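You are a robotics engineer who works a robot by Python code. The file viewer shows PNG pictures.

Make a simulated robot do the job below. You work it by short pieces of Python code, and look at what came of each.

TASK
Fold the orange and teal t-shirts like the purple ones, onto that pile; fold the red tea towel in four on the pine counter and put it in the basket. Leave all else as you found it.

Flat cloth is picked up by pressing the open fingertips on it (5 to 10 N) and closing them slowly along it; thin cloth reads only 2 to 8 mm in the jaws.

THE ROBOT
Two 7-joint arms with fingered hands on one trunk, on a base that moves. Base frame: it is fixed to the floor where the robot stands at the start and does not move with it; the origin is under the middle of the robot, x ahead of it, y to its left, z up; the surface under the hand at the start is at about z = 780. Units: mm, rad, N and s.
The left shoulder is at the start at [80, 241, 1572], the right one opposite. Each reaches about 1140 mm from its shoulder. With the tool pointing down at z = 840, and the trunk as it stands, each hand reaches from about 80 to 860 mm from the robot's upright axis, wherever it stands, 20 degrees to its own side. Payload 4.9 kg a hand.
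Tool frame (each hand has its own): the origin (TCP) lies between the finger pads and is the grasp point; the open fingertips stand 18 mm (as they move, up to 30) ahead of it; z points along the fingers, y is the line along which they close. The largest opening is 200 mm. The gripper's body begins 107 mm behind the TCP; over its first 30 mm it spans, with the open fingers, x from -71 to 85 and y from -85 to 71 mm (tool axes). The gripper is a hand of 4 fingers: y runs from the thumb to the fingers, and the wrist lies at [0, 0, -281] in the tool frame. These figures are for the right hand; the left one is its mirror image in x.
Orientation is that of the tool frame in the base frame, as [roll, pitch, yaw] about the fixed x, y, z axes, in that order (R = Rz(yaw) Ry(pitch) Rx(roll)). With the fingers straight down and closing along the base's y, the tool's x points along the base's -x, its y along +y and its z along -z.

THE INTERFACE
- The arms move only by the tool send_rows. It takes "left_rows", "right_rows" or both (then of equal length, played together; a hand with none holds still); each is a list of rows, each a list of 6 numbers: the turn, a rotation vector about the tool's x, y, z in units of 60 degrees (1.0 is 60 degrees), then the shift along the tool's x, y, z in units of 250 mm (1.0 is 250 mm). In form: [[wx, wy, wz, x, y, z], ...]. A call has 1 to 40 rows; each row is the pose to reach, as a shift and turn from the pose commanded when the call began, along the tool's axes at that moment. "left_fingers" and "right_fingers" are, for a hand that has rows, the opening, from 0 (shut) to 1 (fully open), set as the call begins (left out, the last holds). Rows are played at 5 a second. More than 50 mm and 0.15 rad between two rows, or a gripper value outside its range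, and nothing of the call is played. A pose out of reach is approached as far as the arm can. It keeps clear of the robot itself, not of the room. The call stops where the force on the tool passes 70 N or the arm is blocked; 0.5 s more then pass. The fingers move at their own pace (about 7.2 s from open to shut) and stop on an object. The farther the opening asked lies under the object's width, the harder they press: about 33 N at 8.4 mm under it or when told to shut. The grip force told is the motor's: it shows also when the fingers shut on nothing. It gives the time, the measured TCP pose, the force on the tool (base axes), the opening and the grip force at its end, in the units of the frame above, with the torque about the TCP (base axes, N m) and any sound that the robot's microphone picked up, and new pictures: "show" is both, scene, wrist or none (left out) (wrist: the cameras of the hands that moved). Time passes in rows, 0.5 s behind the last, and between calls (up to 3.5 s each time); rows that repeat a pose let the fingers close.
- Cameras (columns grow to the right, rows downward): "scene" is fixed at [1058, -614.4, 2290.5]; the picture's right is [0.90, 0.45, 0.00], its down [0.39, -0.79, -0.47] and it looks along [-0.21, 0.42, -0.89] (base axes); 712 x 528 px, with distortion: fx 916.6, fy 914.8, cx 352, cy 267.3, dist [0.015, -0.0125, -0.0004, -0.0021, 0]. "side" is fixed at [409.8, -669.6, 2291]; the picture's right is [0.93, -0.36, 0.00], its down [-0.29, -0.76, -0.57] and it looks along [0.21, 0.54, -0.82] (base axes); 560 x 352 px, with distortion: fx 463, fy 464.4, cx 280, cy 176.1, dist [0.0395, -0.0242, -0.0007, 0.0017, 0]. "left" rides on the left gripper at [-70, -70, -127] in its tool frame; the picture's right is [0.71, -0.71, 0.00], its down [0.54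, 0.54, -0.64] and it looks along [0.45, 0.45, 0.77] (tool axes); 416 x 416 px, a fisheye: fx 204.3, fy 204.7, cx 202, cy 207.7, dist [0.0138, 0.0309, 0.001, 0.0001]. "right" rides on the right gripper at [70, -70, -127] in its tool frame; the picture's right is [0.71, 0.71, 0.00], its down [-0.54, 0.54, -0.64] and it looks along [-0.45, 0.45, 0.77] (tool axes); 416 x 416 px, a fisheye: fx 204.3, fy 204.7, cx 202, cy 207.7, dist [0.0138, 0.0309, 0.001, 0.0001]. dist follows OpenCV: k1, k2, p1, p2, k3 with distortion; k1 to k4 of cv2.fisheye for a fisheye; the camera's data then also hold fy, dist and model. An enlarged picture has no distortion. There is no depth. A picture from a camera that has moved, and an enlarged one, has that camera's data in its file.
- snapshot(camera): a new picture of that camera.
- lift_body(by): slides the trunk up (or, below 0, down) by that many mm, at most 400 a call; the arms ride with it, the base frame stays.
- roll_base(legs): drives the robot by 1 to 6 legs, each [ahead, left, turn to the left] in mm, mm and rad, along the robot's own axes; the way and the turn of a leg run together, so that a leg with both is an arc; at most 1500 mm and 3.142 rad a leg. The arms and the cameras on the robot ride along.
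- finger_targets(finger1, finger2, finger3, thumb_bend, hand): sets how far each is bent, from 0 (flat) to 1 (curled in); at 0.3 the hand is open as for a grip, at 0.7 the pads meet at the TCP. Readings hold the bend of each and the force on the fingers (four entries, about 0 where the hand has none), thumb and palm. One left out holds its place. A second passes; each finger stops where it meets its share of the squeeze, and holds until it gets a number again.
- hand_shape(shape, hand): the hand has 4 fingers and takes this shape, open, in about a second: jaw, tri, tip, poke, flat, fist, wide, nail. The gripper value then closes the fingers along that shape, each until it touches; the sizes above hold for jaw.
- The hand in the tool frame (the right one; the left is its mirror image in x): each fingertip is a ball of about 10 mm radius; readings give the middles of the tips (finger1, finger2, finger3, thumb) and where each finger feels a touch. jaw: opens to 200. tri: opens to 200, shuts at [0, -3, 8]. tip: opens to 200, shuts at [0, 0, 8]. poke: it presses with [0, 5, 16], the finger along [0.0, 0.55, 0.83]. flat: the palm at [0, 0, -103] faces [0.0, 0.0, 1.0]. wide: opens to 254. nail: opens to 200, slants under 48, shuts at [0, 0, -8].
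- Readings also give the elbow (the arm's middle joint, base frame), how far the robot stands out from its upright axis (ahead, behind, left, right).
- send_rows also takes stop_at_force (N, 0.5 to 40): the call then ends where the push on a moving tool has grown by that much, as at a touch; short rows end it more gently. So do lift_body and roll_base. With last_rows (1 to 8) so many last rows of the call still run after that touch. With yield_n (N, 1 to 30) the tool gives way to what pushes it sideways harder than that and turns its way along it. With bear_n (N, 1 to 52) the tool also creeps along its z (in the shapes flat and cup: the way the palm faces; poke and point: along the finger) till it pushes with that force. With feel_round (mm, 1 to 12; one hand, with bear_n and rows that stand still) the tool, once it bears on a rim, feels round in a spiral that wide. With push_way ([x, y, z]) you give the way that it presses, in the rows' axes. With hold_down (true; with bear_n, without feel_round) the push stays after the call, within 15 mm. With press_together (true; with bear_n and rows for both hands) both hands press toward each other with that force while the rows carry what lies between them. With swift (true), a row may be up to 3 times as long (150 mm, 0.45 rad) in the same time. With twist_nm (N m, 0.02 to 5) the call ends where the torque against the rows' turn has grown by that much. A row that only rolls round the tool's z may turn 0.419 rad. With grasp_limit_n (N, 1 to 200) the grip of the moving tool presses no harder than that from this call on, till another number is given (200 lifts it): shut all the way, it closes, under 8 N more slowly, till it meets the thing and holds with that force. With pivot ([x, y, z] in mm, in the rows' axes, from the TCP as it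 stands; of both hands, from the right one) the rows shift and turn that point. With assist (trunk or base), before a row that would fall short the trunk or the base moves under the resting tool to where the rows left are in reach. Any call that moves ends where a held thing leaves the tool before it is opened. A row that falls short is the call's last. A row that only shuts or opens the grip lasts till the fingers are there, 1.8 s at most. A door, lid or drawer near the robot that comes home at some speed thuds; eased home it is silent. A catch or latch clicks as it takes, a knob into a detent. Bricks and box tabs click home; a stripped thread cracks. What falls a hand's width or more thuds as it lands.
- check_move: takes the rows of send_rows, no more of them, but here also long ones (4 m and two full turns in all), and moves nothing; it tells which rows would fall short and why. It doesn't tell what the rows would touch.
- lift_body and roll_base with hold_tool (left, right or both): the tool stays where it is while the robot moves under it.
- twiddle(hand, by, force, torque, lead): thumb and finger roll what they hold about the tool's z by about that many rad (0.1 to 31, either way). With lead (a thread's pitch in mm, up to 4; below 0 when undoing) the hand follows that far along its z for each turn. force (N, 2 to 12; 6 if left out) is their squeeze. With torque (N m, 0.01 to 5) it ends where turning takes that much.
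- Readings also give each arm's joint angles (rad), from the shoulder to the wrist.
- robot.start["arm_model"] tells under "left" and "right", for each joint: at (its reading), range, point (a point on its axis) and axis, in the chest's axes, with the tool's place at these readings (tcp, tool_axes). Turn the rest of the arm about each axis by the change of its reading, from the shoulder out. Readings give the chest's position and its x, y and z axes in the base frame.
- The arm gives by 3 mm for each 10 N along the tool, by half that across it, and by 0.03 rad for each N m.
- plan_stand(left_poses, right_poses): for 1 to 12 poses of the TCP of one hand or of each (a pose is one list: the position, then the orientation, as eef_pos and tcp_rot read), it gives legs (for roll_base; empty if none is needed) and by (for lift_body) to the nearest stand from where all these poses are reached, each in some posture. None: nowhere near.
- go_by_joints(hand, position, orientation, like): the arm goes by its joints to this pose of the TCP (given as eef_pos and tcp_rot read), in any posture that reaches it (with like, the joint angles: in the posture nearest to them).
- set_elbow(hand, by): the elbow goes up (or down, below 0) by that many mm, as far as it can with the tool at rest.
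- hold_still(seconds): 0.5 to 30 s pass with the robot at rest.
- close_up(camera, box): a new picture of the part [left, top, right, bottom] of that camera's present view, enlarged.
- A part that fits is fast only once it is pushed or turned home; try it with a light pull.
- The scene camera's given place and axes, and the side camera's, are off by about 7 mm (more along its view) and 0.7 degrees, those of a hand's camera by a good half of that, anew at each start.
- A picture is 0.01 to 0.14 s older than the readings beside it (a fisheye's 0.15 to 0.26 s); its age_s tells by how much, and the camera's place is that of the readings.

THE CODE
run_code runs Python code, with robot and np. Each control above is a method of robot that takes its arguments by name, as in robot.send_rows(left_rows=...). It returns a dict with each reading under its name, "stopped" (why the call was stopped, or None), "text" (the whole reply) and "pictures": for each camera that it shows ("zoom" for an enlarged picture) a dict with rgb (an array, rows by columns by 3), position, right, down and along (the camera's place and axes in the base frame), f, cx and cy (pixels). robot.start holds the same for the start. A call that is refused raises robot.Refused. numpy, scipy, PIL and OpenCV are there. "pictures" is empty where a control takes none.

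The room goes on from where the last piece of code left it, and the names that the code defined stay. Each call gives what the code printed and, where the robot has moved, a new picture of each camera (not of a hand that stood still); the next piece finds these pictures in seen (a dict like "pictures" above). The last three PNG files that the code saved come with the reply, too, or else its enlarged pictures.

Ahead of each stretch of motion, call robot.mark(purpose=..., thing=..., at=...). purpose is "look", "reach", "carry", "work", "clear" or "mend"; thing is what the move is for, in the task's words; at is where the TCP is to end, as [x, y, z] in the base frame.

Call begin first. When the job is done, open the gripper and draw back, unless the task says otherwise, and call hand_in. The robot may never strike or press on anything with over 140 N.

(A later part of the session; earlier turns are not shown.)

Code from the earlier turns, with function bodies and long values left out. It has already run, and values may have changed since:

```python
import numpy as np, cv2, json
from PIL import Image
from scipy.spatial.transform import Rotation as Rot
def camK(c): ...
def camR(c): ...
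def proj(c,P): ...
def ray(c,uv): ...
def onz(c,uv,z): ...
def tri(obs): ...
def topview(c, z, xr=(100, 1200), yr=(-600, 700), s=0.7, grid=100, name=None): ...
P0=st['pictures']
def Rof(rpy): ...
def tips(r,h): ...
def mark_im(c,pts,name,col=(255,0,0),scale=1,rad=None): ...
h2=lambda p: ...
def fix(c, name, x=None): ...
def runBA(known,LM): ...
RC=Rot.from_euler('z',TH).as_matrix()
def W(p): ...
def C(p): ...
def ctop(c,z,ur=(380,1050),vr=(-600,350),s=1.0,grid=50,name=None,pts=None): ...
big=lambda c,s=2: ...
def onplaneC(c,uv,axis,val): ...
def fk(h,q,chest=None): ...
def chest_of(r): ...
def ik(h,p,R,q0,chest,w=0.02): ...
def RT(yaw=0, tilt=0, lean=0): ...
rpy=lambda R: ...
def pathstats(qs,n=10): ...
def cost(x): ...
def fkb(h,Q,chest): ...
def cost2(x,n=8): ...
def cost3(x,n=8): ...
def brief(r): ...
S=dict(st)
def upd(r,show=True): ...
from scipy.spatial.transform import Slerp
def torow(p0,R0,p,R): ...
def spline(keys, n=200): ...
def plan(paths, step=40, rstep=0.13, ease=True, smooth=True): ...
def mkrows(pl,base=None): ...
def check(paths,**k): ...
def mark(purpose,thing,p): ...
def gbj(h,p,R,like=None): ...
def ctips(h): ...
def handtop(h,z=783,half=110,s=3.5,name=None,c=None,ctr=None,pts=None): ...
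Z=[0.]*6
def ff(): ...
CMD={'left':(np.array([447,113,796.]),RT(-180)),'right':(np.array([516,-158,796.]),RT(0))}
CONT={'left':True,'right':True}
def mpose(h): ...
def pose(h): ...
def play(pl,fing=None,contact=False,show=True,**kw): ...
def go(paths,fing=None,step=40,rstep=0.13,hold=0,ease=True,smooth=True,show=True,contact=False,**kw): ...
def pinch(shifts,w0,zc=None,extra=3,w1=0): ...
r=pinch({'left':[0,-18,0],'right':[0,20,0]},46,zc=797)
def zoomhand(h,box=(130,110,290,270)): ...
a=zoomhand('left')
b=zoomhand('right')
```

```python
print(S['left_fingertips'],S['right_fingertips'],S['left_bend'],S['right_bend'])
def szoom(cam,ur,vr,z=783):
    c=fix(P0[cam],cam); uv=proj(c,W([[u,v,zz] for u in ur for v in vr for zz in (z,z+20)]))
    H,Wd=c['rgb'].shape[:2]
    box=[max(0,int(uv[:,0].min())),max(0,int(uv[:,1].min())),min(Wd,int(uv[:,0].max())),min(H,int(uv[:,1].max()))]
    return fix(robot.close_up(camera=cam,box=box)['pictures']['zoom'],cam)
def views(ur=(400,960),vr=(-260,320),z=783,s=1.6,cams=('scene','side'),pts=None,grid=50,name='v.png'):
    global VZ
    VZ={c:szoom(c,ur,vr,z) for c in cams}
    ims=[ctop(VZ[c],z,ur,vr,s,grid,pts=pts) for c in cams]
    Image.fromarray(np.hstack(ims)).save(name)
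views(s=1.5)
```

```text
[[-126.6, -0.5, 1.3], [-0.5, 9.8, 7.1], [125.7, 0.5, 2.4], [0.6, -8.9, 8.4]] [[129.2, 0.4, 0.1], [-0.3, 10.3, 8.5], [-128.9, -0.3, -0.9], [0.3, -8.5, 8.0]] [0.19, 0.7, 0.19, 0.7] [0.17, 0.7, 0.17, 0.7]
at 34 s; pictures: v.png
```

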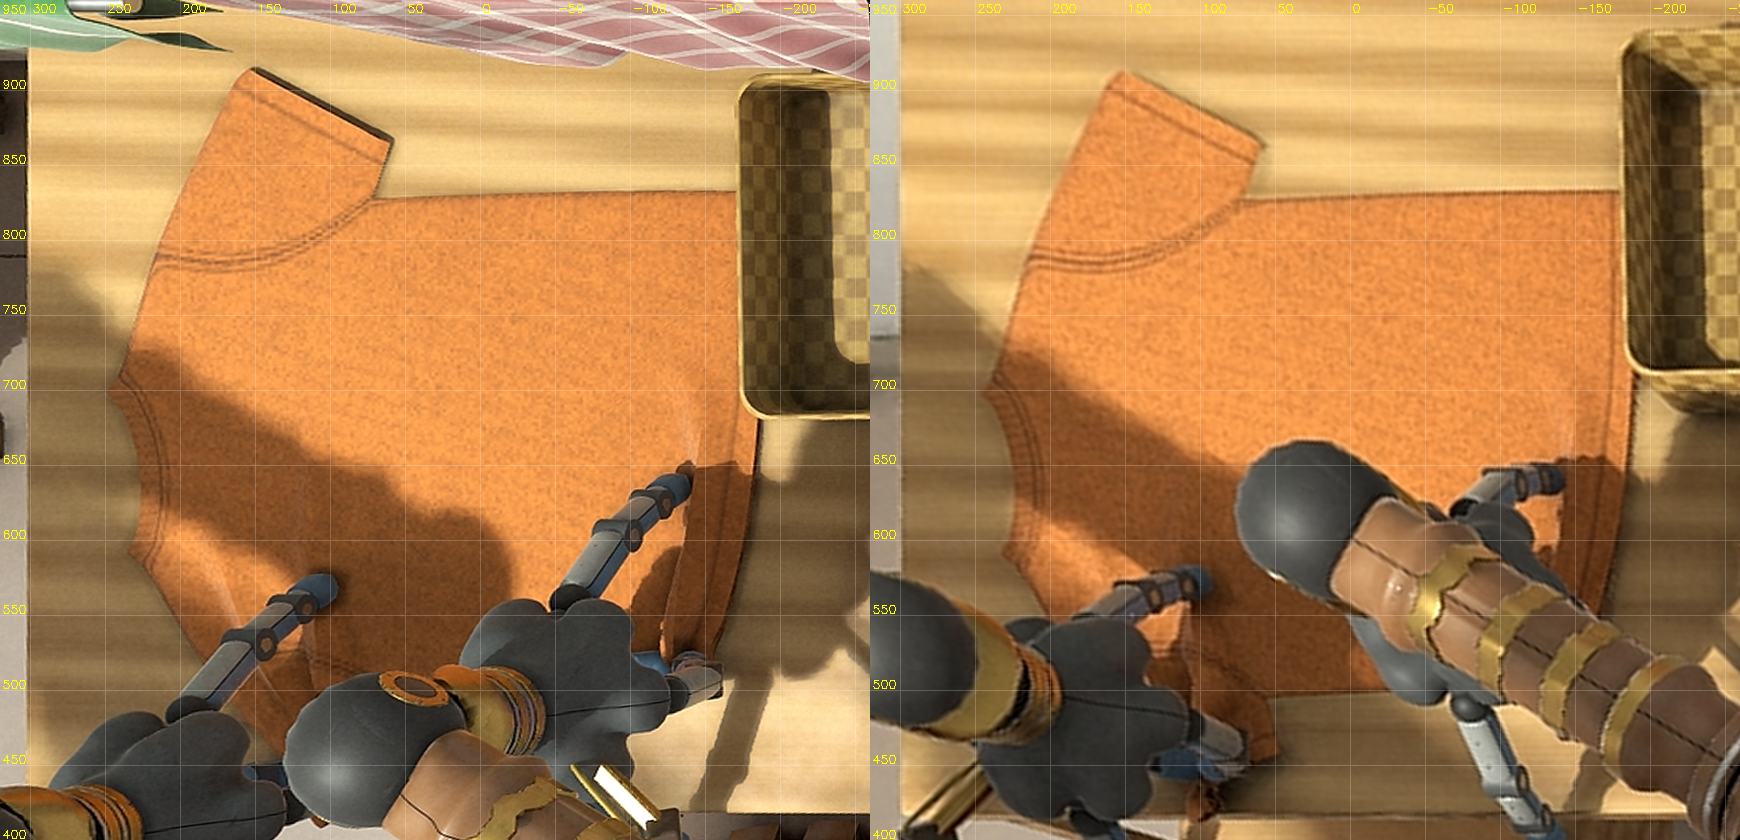

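```python
def arcs(spec,n=None,hf=0.85,zend=812,step=22,a0=0,a1=180):
    # spec: {hand:(end_u,end_v[,Rend])}
    pl={};Rm=0
    for h,e in spec.items():
        p,R=mpose(h); Rm=max(Rm,np.hypot(e[0]-p[0],e[1]-p[1])/2)
    n=n or int(np.ceil(np.pi*Rm*0.93/step))
    for h,e in spec.items():
        p,R=mpose(h); E=np.array([e[0],e[1],zend[h] if isinstance(zend,dict) else zend],float); r=np.hypot(*(E-p)[:2])/2
        sl=Slerp([0,1],Rot.from_matrix([R,e[2] if len(e)>2 else R])); L=[]
        for i in range(1,n+1):
            s=i/n; s=0.7*s+0.3*(3*s*s-2*s**3); a=np.pi*s; f=(1-np.cos(a))/2
            q=p+(E-p)*f; q[2]+=max(0,hf*r-14)*np.sin(a); L.append((q,sl(min(f,1)).as_matrix()))
        pl[h]=L
    return pl
mark('work','orange t-shirt: fold the near side in',[647,-143,814])
r=play(arcs({'left':(700,100),'right':(647,-143)},zend=814))
views(s=1.5)
```

```text
17 rows
t=37.6 stopped=None
 left C=[700.  100.9 812.5] F=[-1.1 -1.6  1.8] w=1.9 gf=33.0 q=[ 0.45  1.31 -2.19  1.49  1.3  -0.95 -0.36] elb=[ 543.  397. 1343.]
 right C=[ 647.4 -142.4  814. ] F=[ 0.8 -0.6  1.5] w=0.0 gf=32.8 q=[ 0.9   0.72 -1.75  1.68  0.69 -1.54 -0.68] elb=[ 361. -441. 1141.]
at 38 s; pictures: scene, right, left, side, v.png
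```

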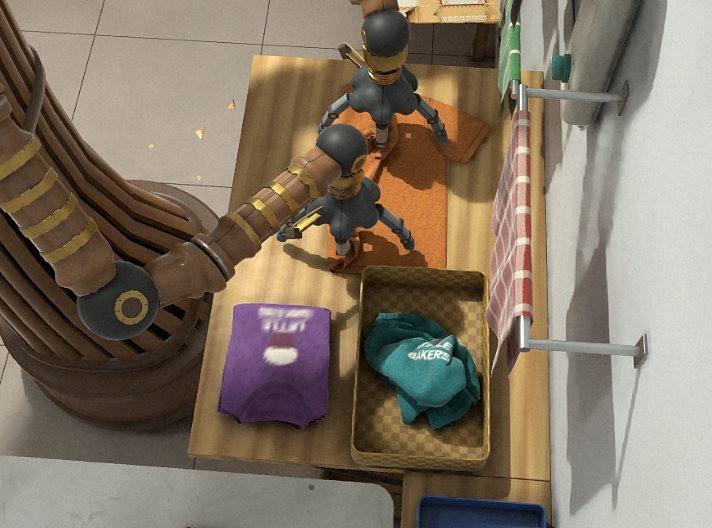

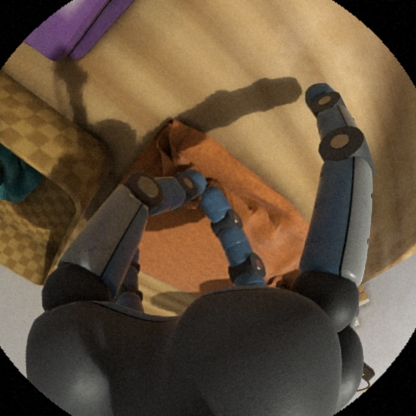

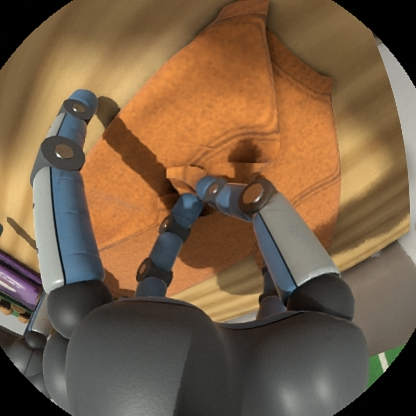

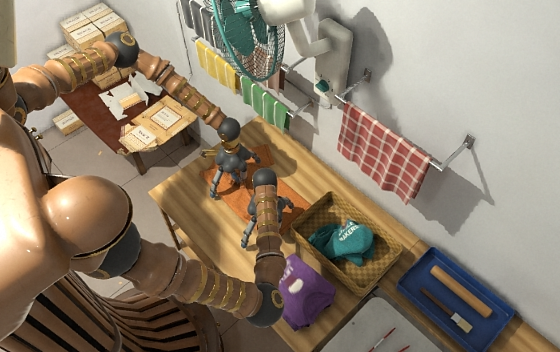

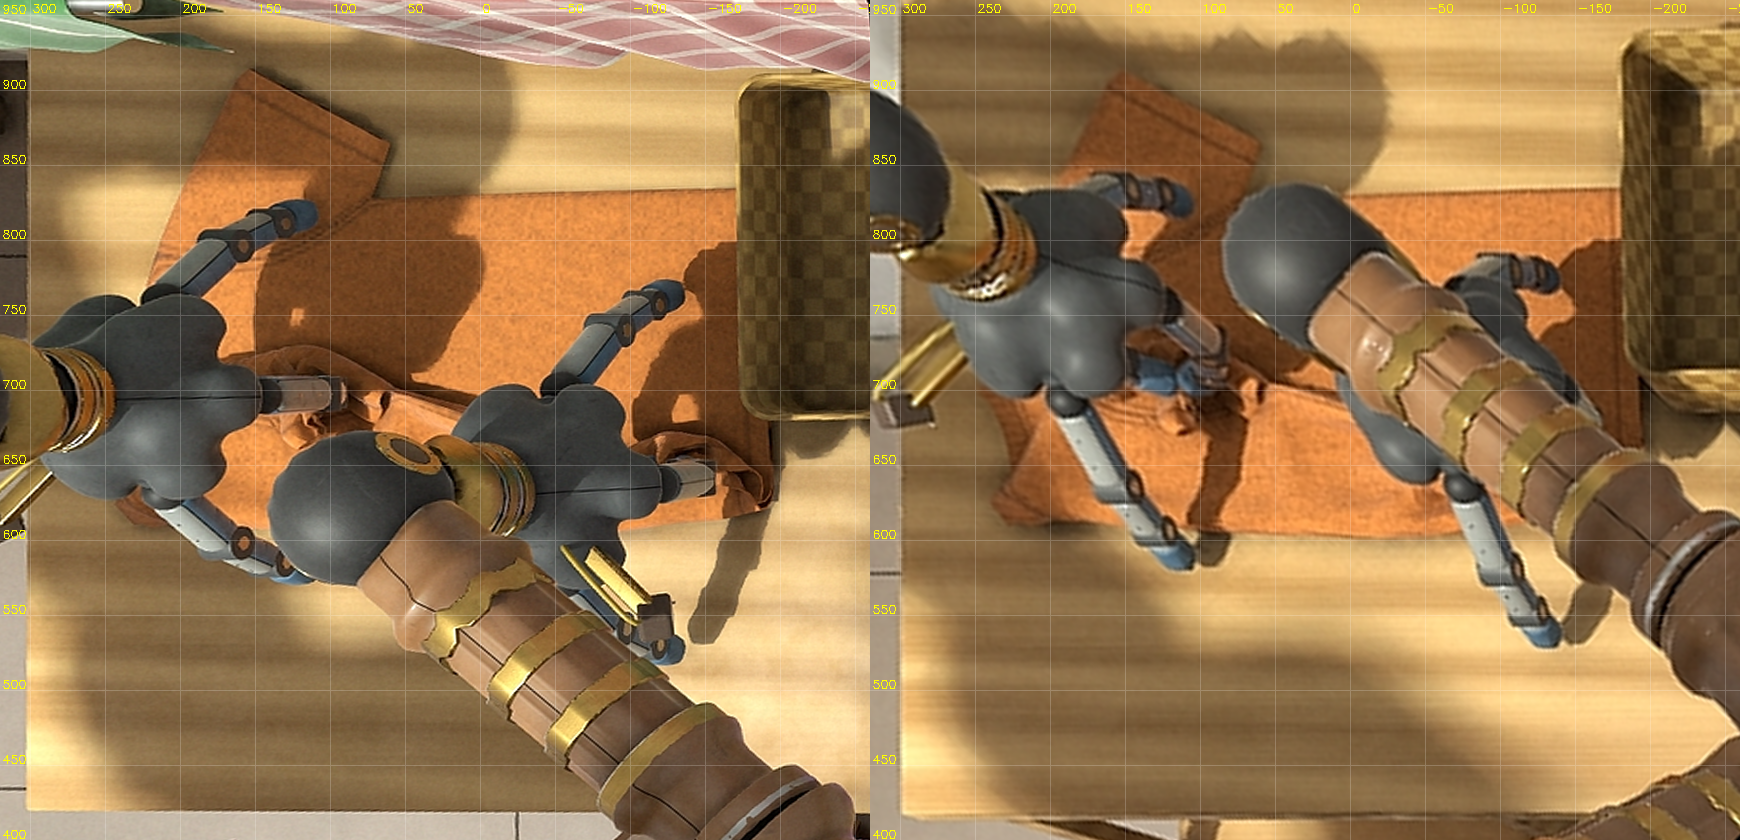

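```python
mark('mend','orange t-shirt: set the near crease',[594,-146,814])
r=go({'left':[([660,102,855],RT(-180)),([585,102,875],RT(-180)),([612,102,850],RT(-180)),([640,102,816],RT(-180))],
      'right':[([615,-144,830],RT(0)),([560,-146,832],RT(0)),([577,-146,824],RT(0)),([592,-146,813],RT(0))]},step=20)
views(s=1.5)
a=zoomhand('left',(90,60,330,300));b=zoomhand('right',(90,60,330,300));Image.fromarray(np.hstack([big(a),big(b)])).save('a.png')
```

```text
14 rows
t=41.2 stopped=None
 left C=[639.7 101.6 816. ] F=[-0.3 -2.   1.1] w=1.9 gf=32.9 q=[ 0.5   1.32 -2.24  1.67  1.19 -0.96 -0.19] elb=[ 534.  419. 1348.]
 right C=[ 591.4 -146.1  813.2] F=[ 0.5 -0.1  2. ] w=0.0 gf=33.5 q=[ 1.05  0.69 -1.89  1.82  0.66 -1.56 -0.65] elb=[ 321. -460. 1131.]
at 42 s; pictures: scene, right, left, side, v.png, a.png
```

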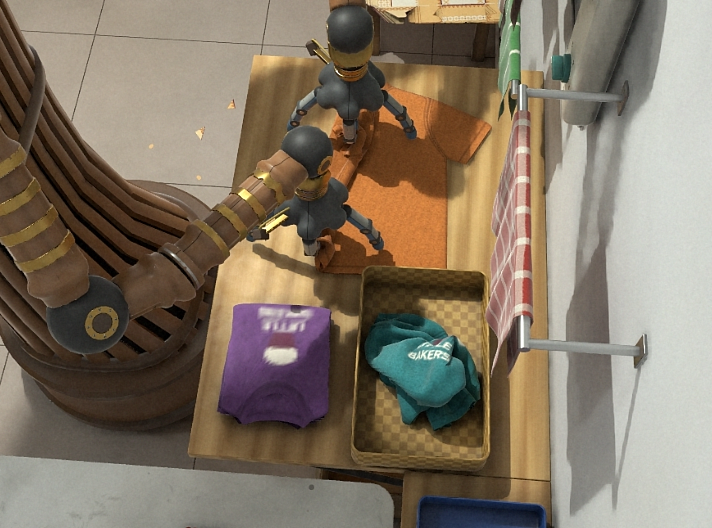

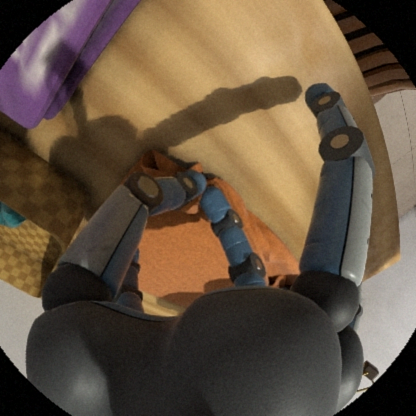

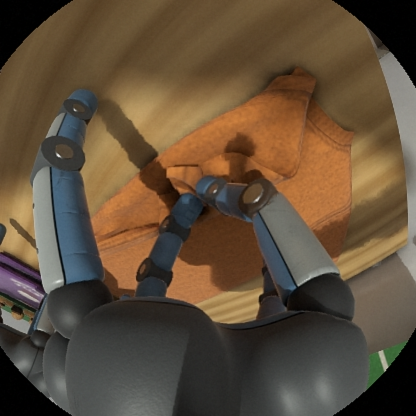

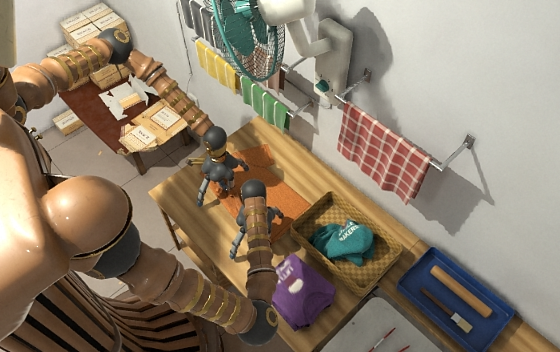

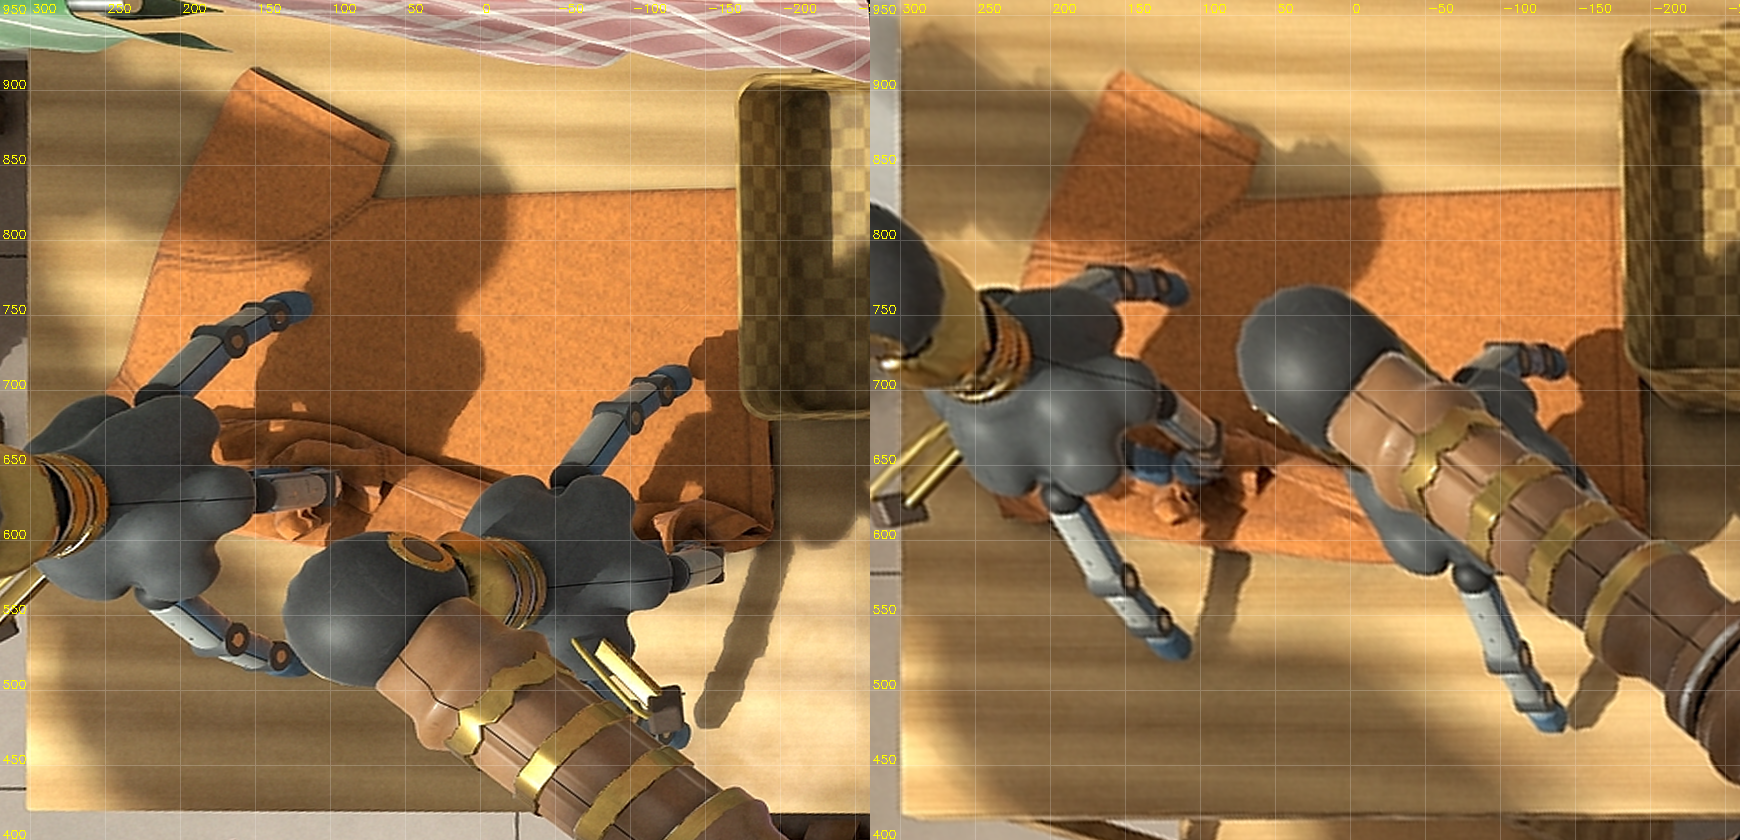

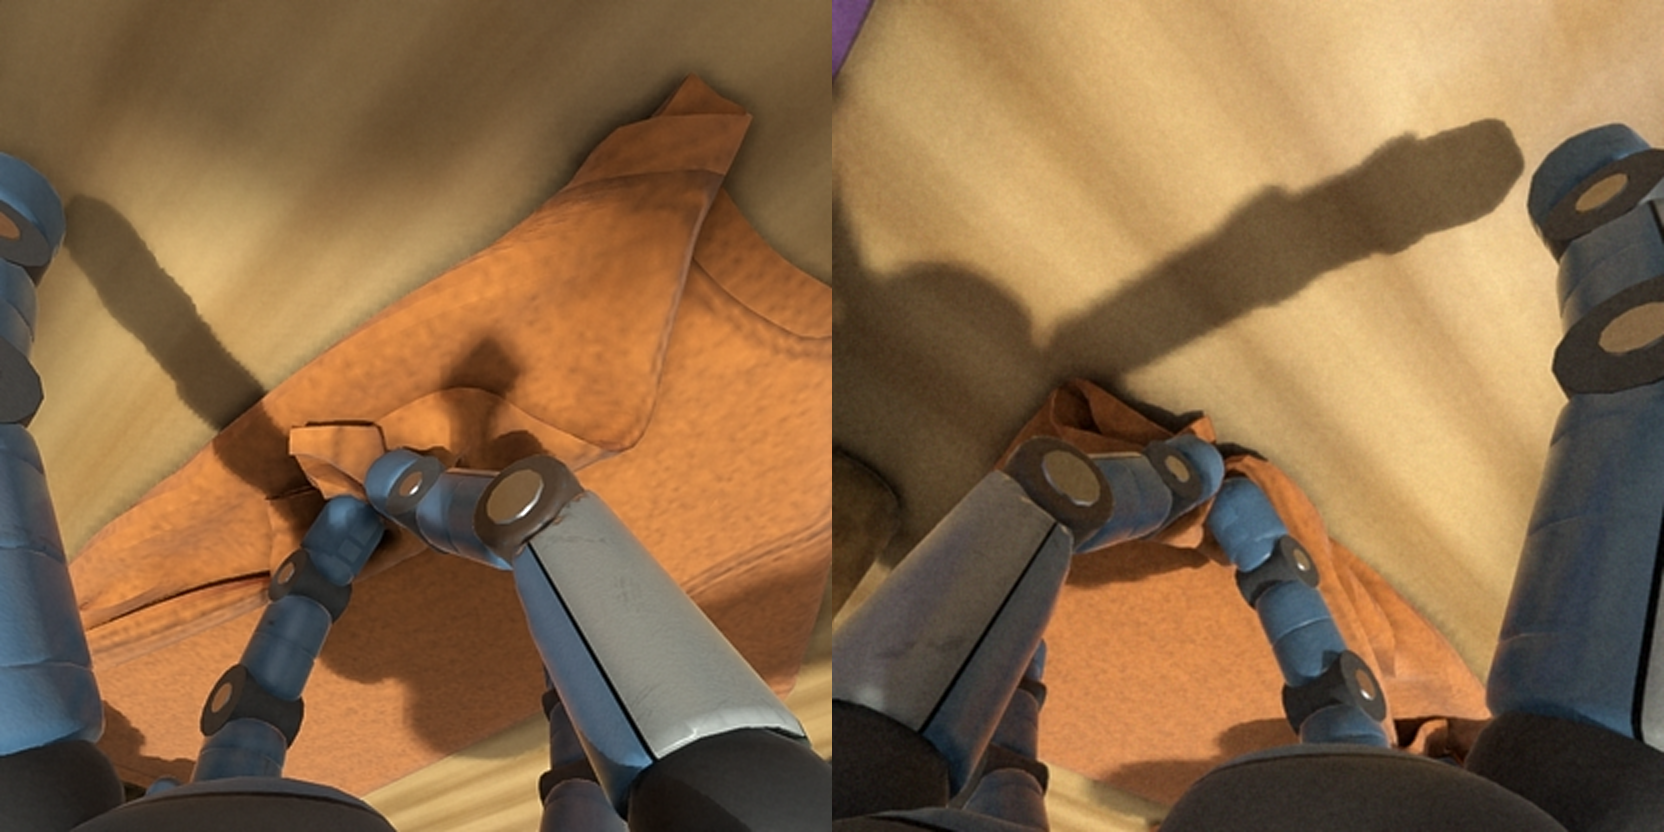

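```python
r=go({'left':[([585,102,870],RT(-180)),([525,104,898],RT(-180)),([575,104,880],RT(-180)),([634,104,818],RT(-180))],
      'right':[([572,-146,832],RT(0)),([548,-146,846],RT(0)),([570,-146,838],RT(0)),([594,-146,814],RT(0))]},step=20)
views(s=1.5)
a=zoomhand('left',(90,60,330,300));b=zoomhand('right',(90,60,330,300));Image.fromarray(np.hstack([big(a),big(b)])).save('a.png')
```

```text
17 rows
t=47.4 stopped=None
 left C=[634.3 103.3 818.2] F=[ 1.  -1.4  0.8] w=1.9 gf=33.0 q=[ 0.51  1.33 -2.24  1.69  1.18 -0.96 -0.18] elb=[ 534.  422. 1350.]
 right C=[ 593.9 -146.3  813.8] F=[0.9 0.2 0.6] w=0.0 gf=32.9 q=[ 1.04  0.69 -1.88  1.82  0.64 -1.57 -0.65] elb=[ 320. -458. 1129.]
at 48 s; pictures: scene, left, side, v.png, a.png
```

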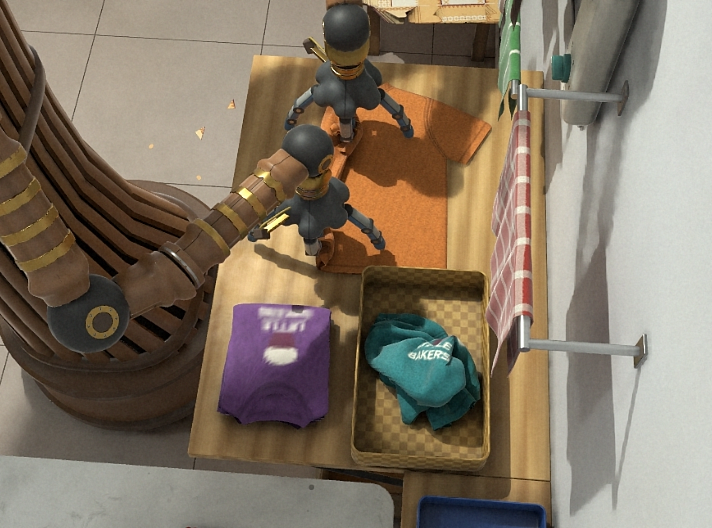

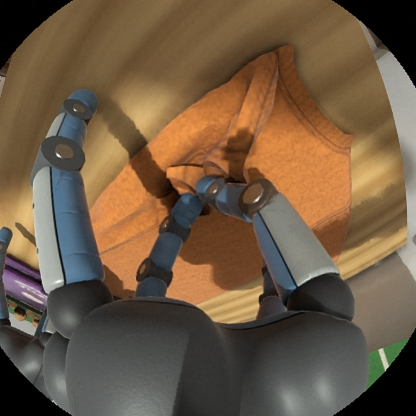

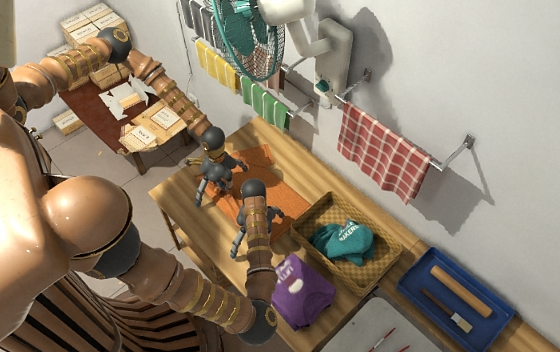

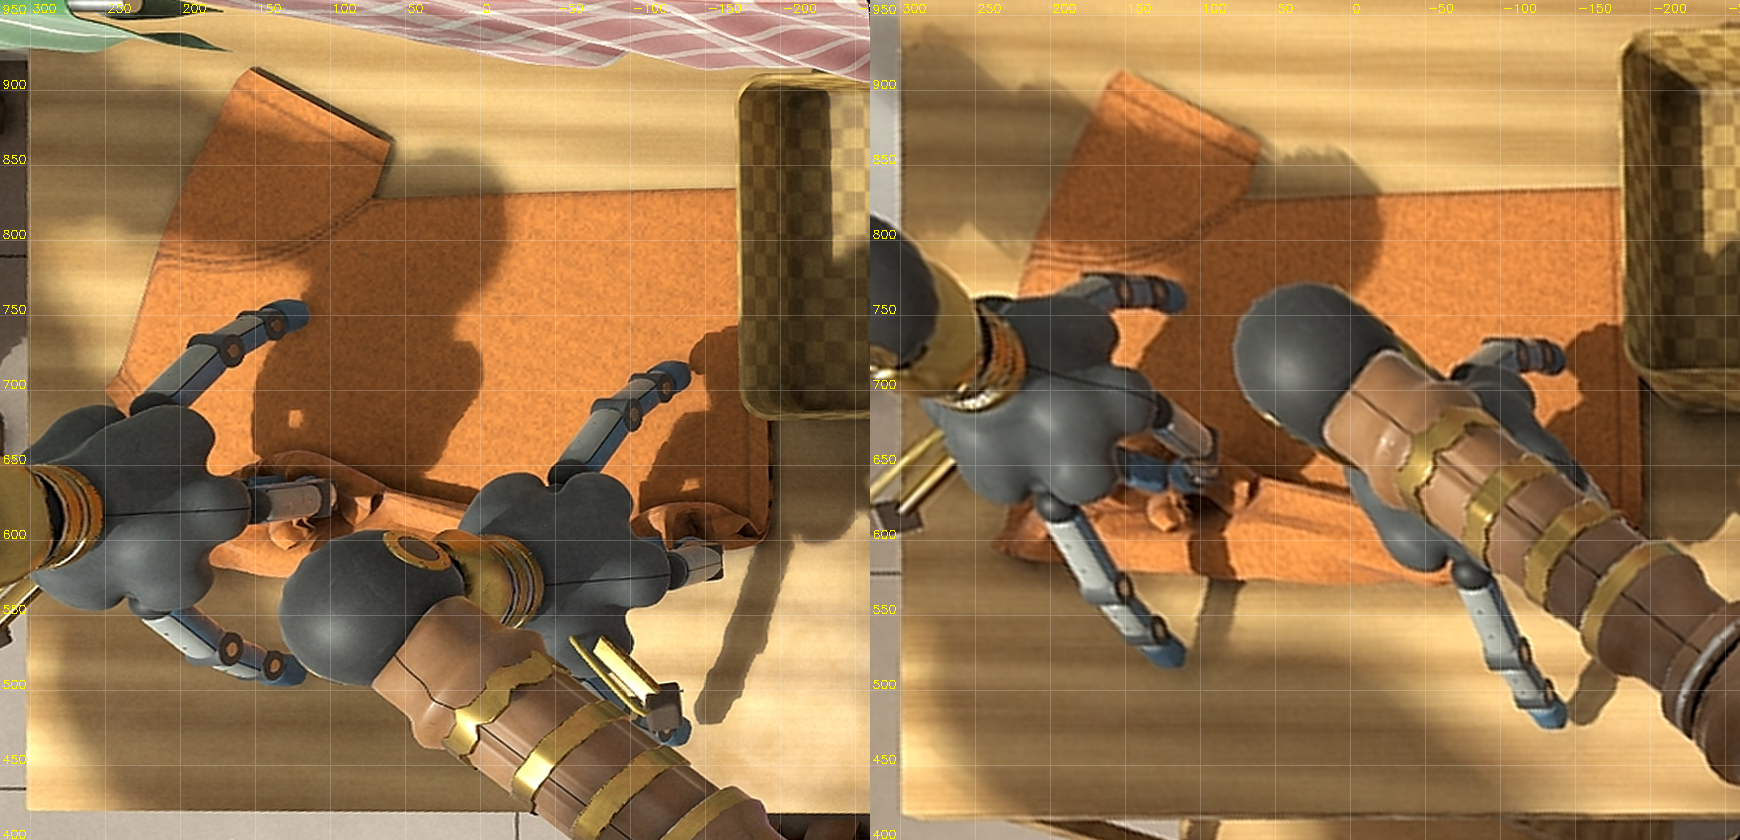

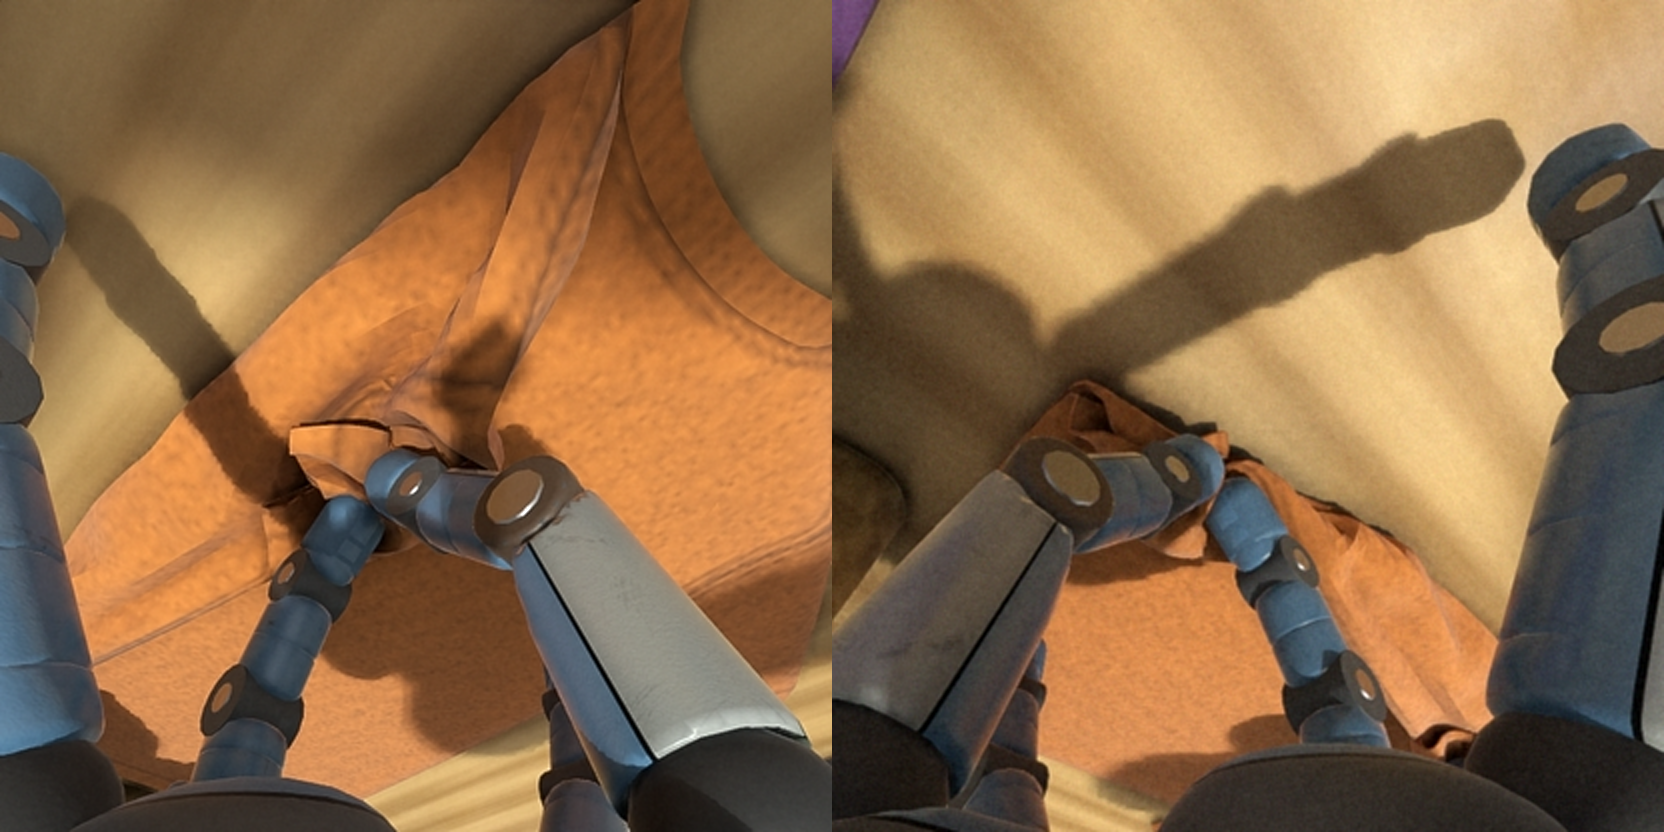

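```python
mark('clear','orange t-shirt',[720,-130,900])
pl=plan({'left':[([650,110,835],RT(-180)),([730,125,900],RT(-180))],'right':[([605,-148,832],RT(0)),([700,-130,910],RT(0))]},step=25)
for h in pl: pl[h]=[pose(h)]*4+pl[h]
r=play(pl,fing={'left':30,'right':30})
views(s=1.5)
a=zoomhand('left',(40,0,360,320));b=zoomhand('right',(40,0,360,320));Image.fromarray(np.hstack([big(a),big(b)])).save('a.png')
```

```text
10 rows
t=51.4 stopped=None
 left C=[730.3 125.3 900.6] F=[ 0.  -0.4 -0.2] w=30.4 gf=0.1 q=[ 0.51  1.45 -2.13  1.59  1.4  -1.01 -0.41] elb=[ 547.  428. 1407.]
 right C=[ 700.8 -129.1  910.2] F=[-1.  -0.8  2.2] w=30.1 gf=0.0 q=[ 0.75  0.81 -1.54  1.7   0.81 -1.68 -0.67] elb=[ 416. -431. 1175.]
at 51 s; pictures: scene, right, left, side, v.png, a.png
```

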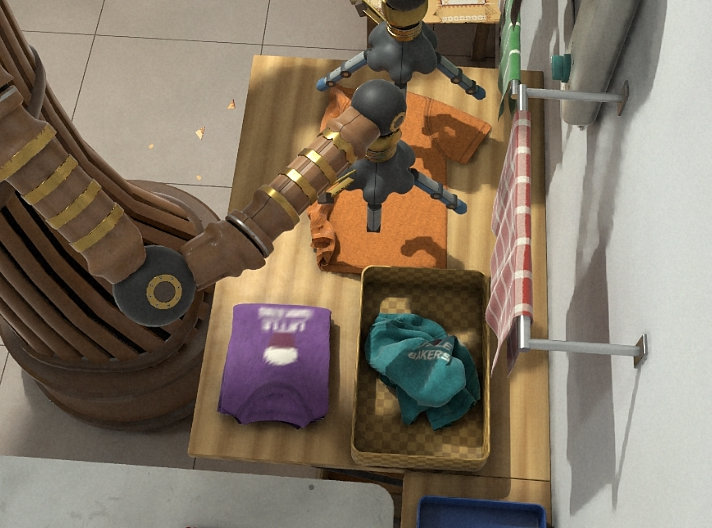

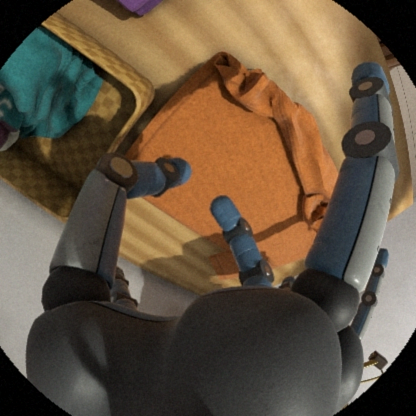

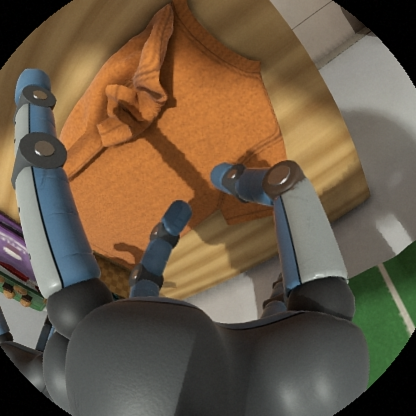

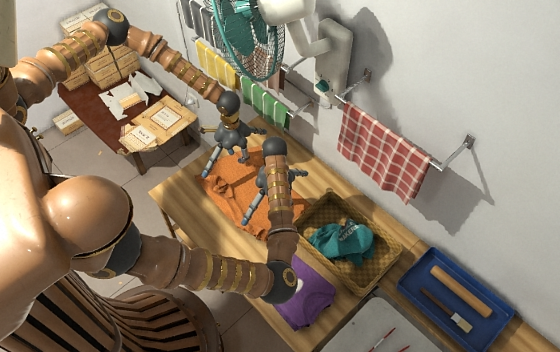

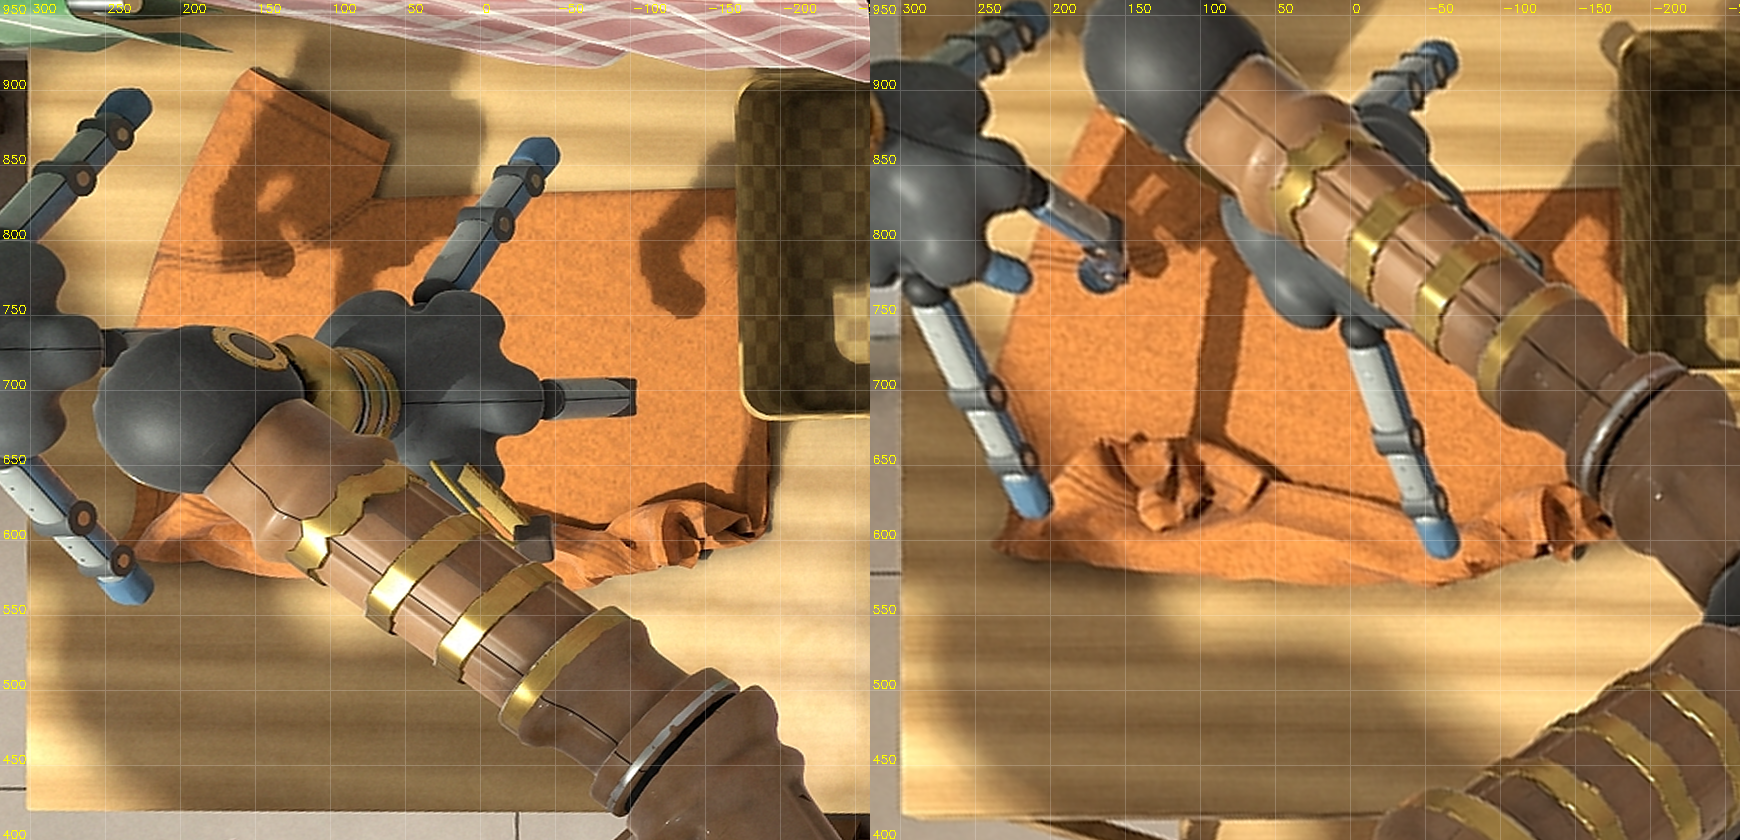

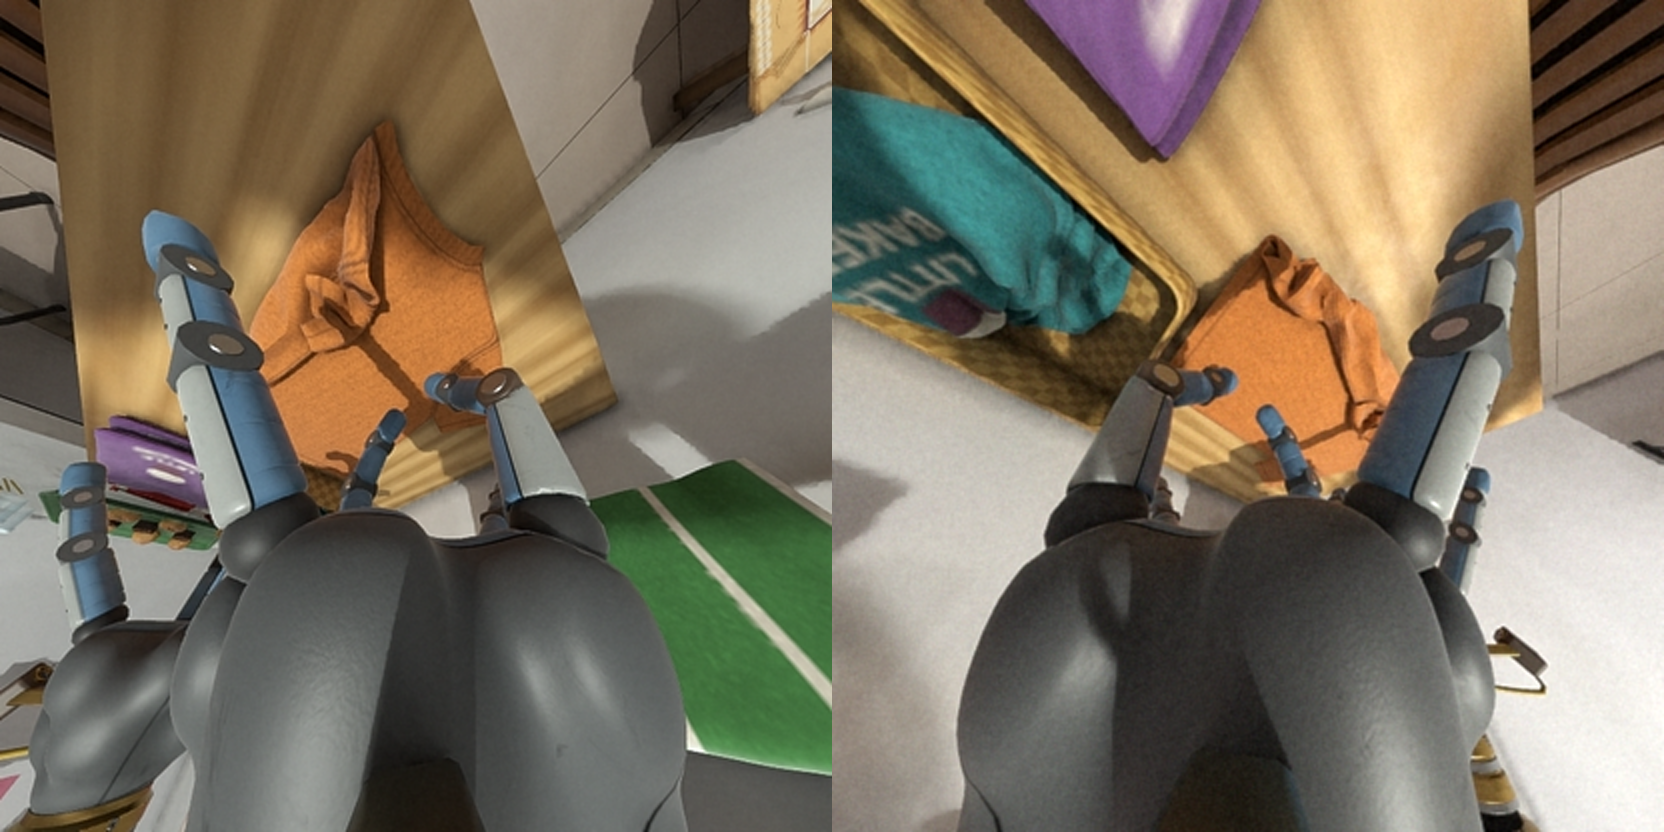

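```python
za_=robot.close_up(camera='left',box=[80,50,200,170])['pictures']['zoom']
zb_=robot.close_up(camera='right',box=[195,35,335,175])['pictures']['zoom']
Image.fromarray(np.hstack([big(za_),big(zb_)])).save('a.png')
zc_=robot.close_up(camera='scene',box=[280,190,390,280])['pictures']['zoom']
Image.fromarray(big(zc_)).save('b.png')
a=ctop(fix(za_,'left'),790,(540,720),(20,240),s=3.5,grid=20);b=ctop(fix(zb_,'right'),790,(540,720),(-220,0),s=3.5,grid=20)
Image.fromarray(np.hstack([a,b])).save('c.png')
```

```text
at 51 s; pictures: a.png, b.png, c.png
```

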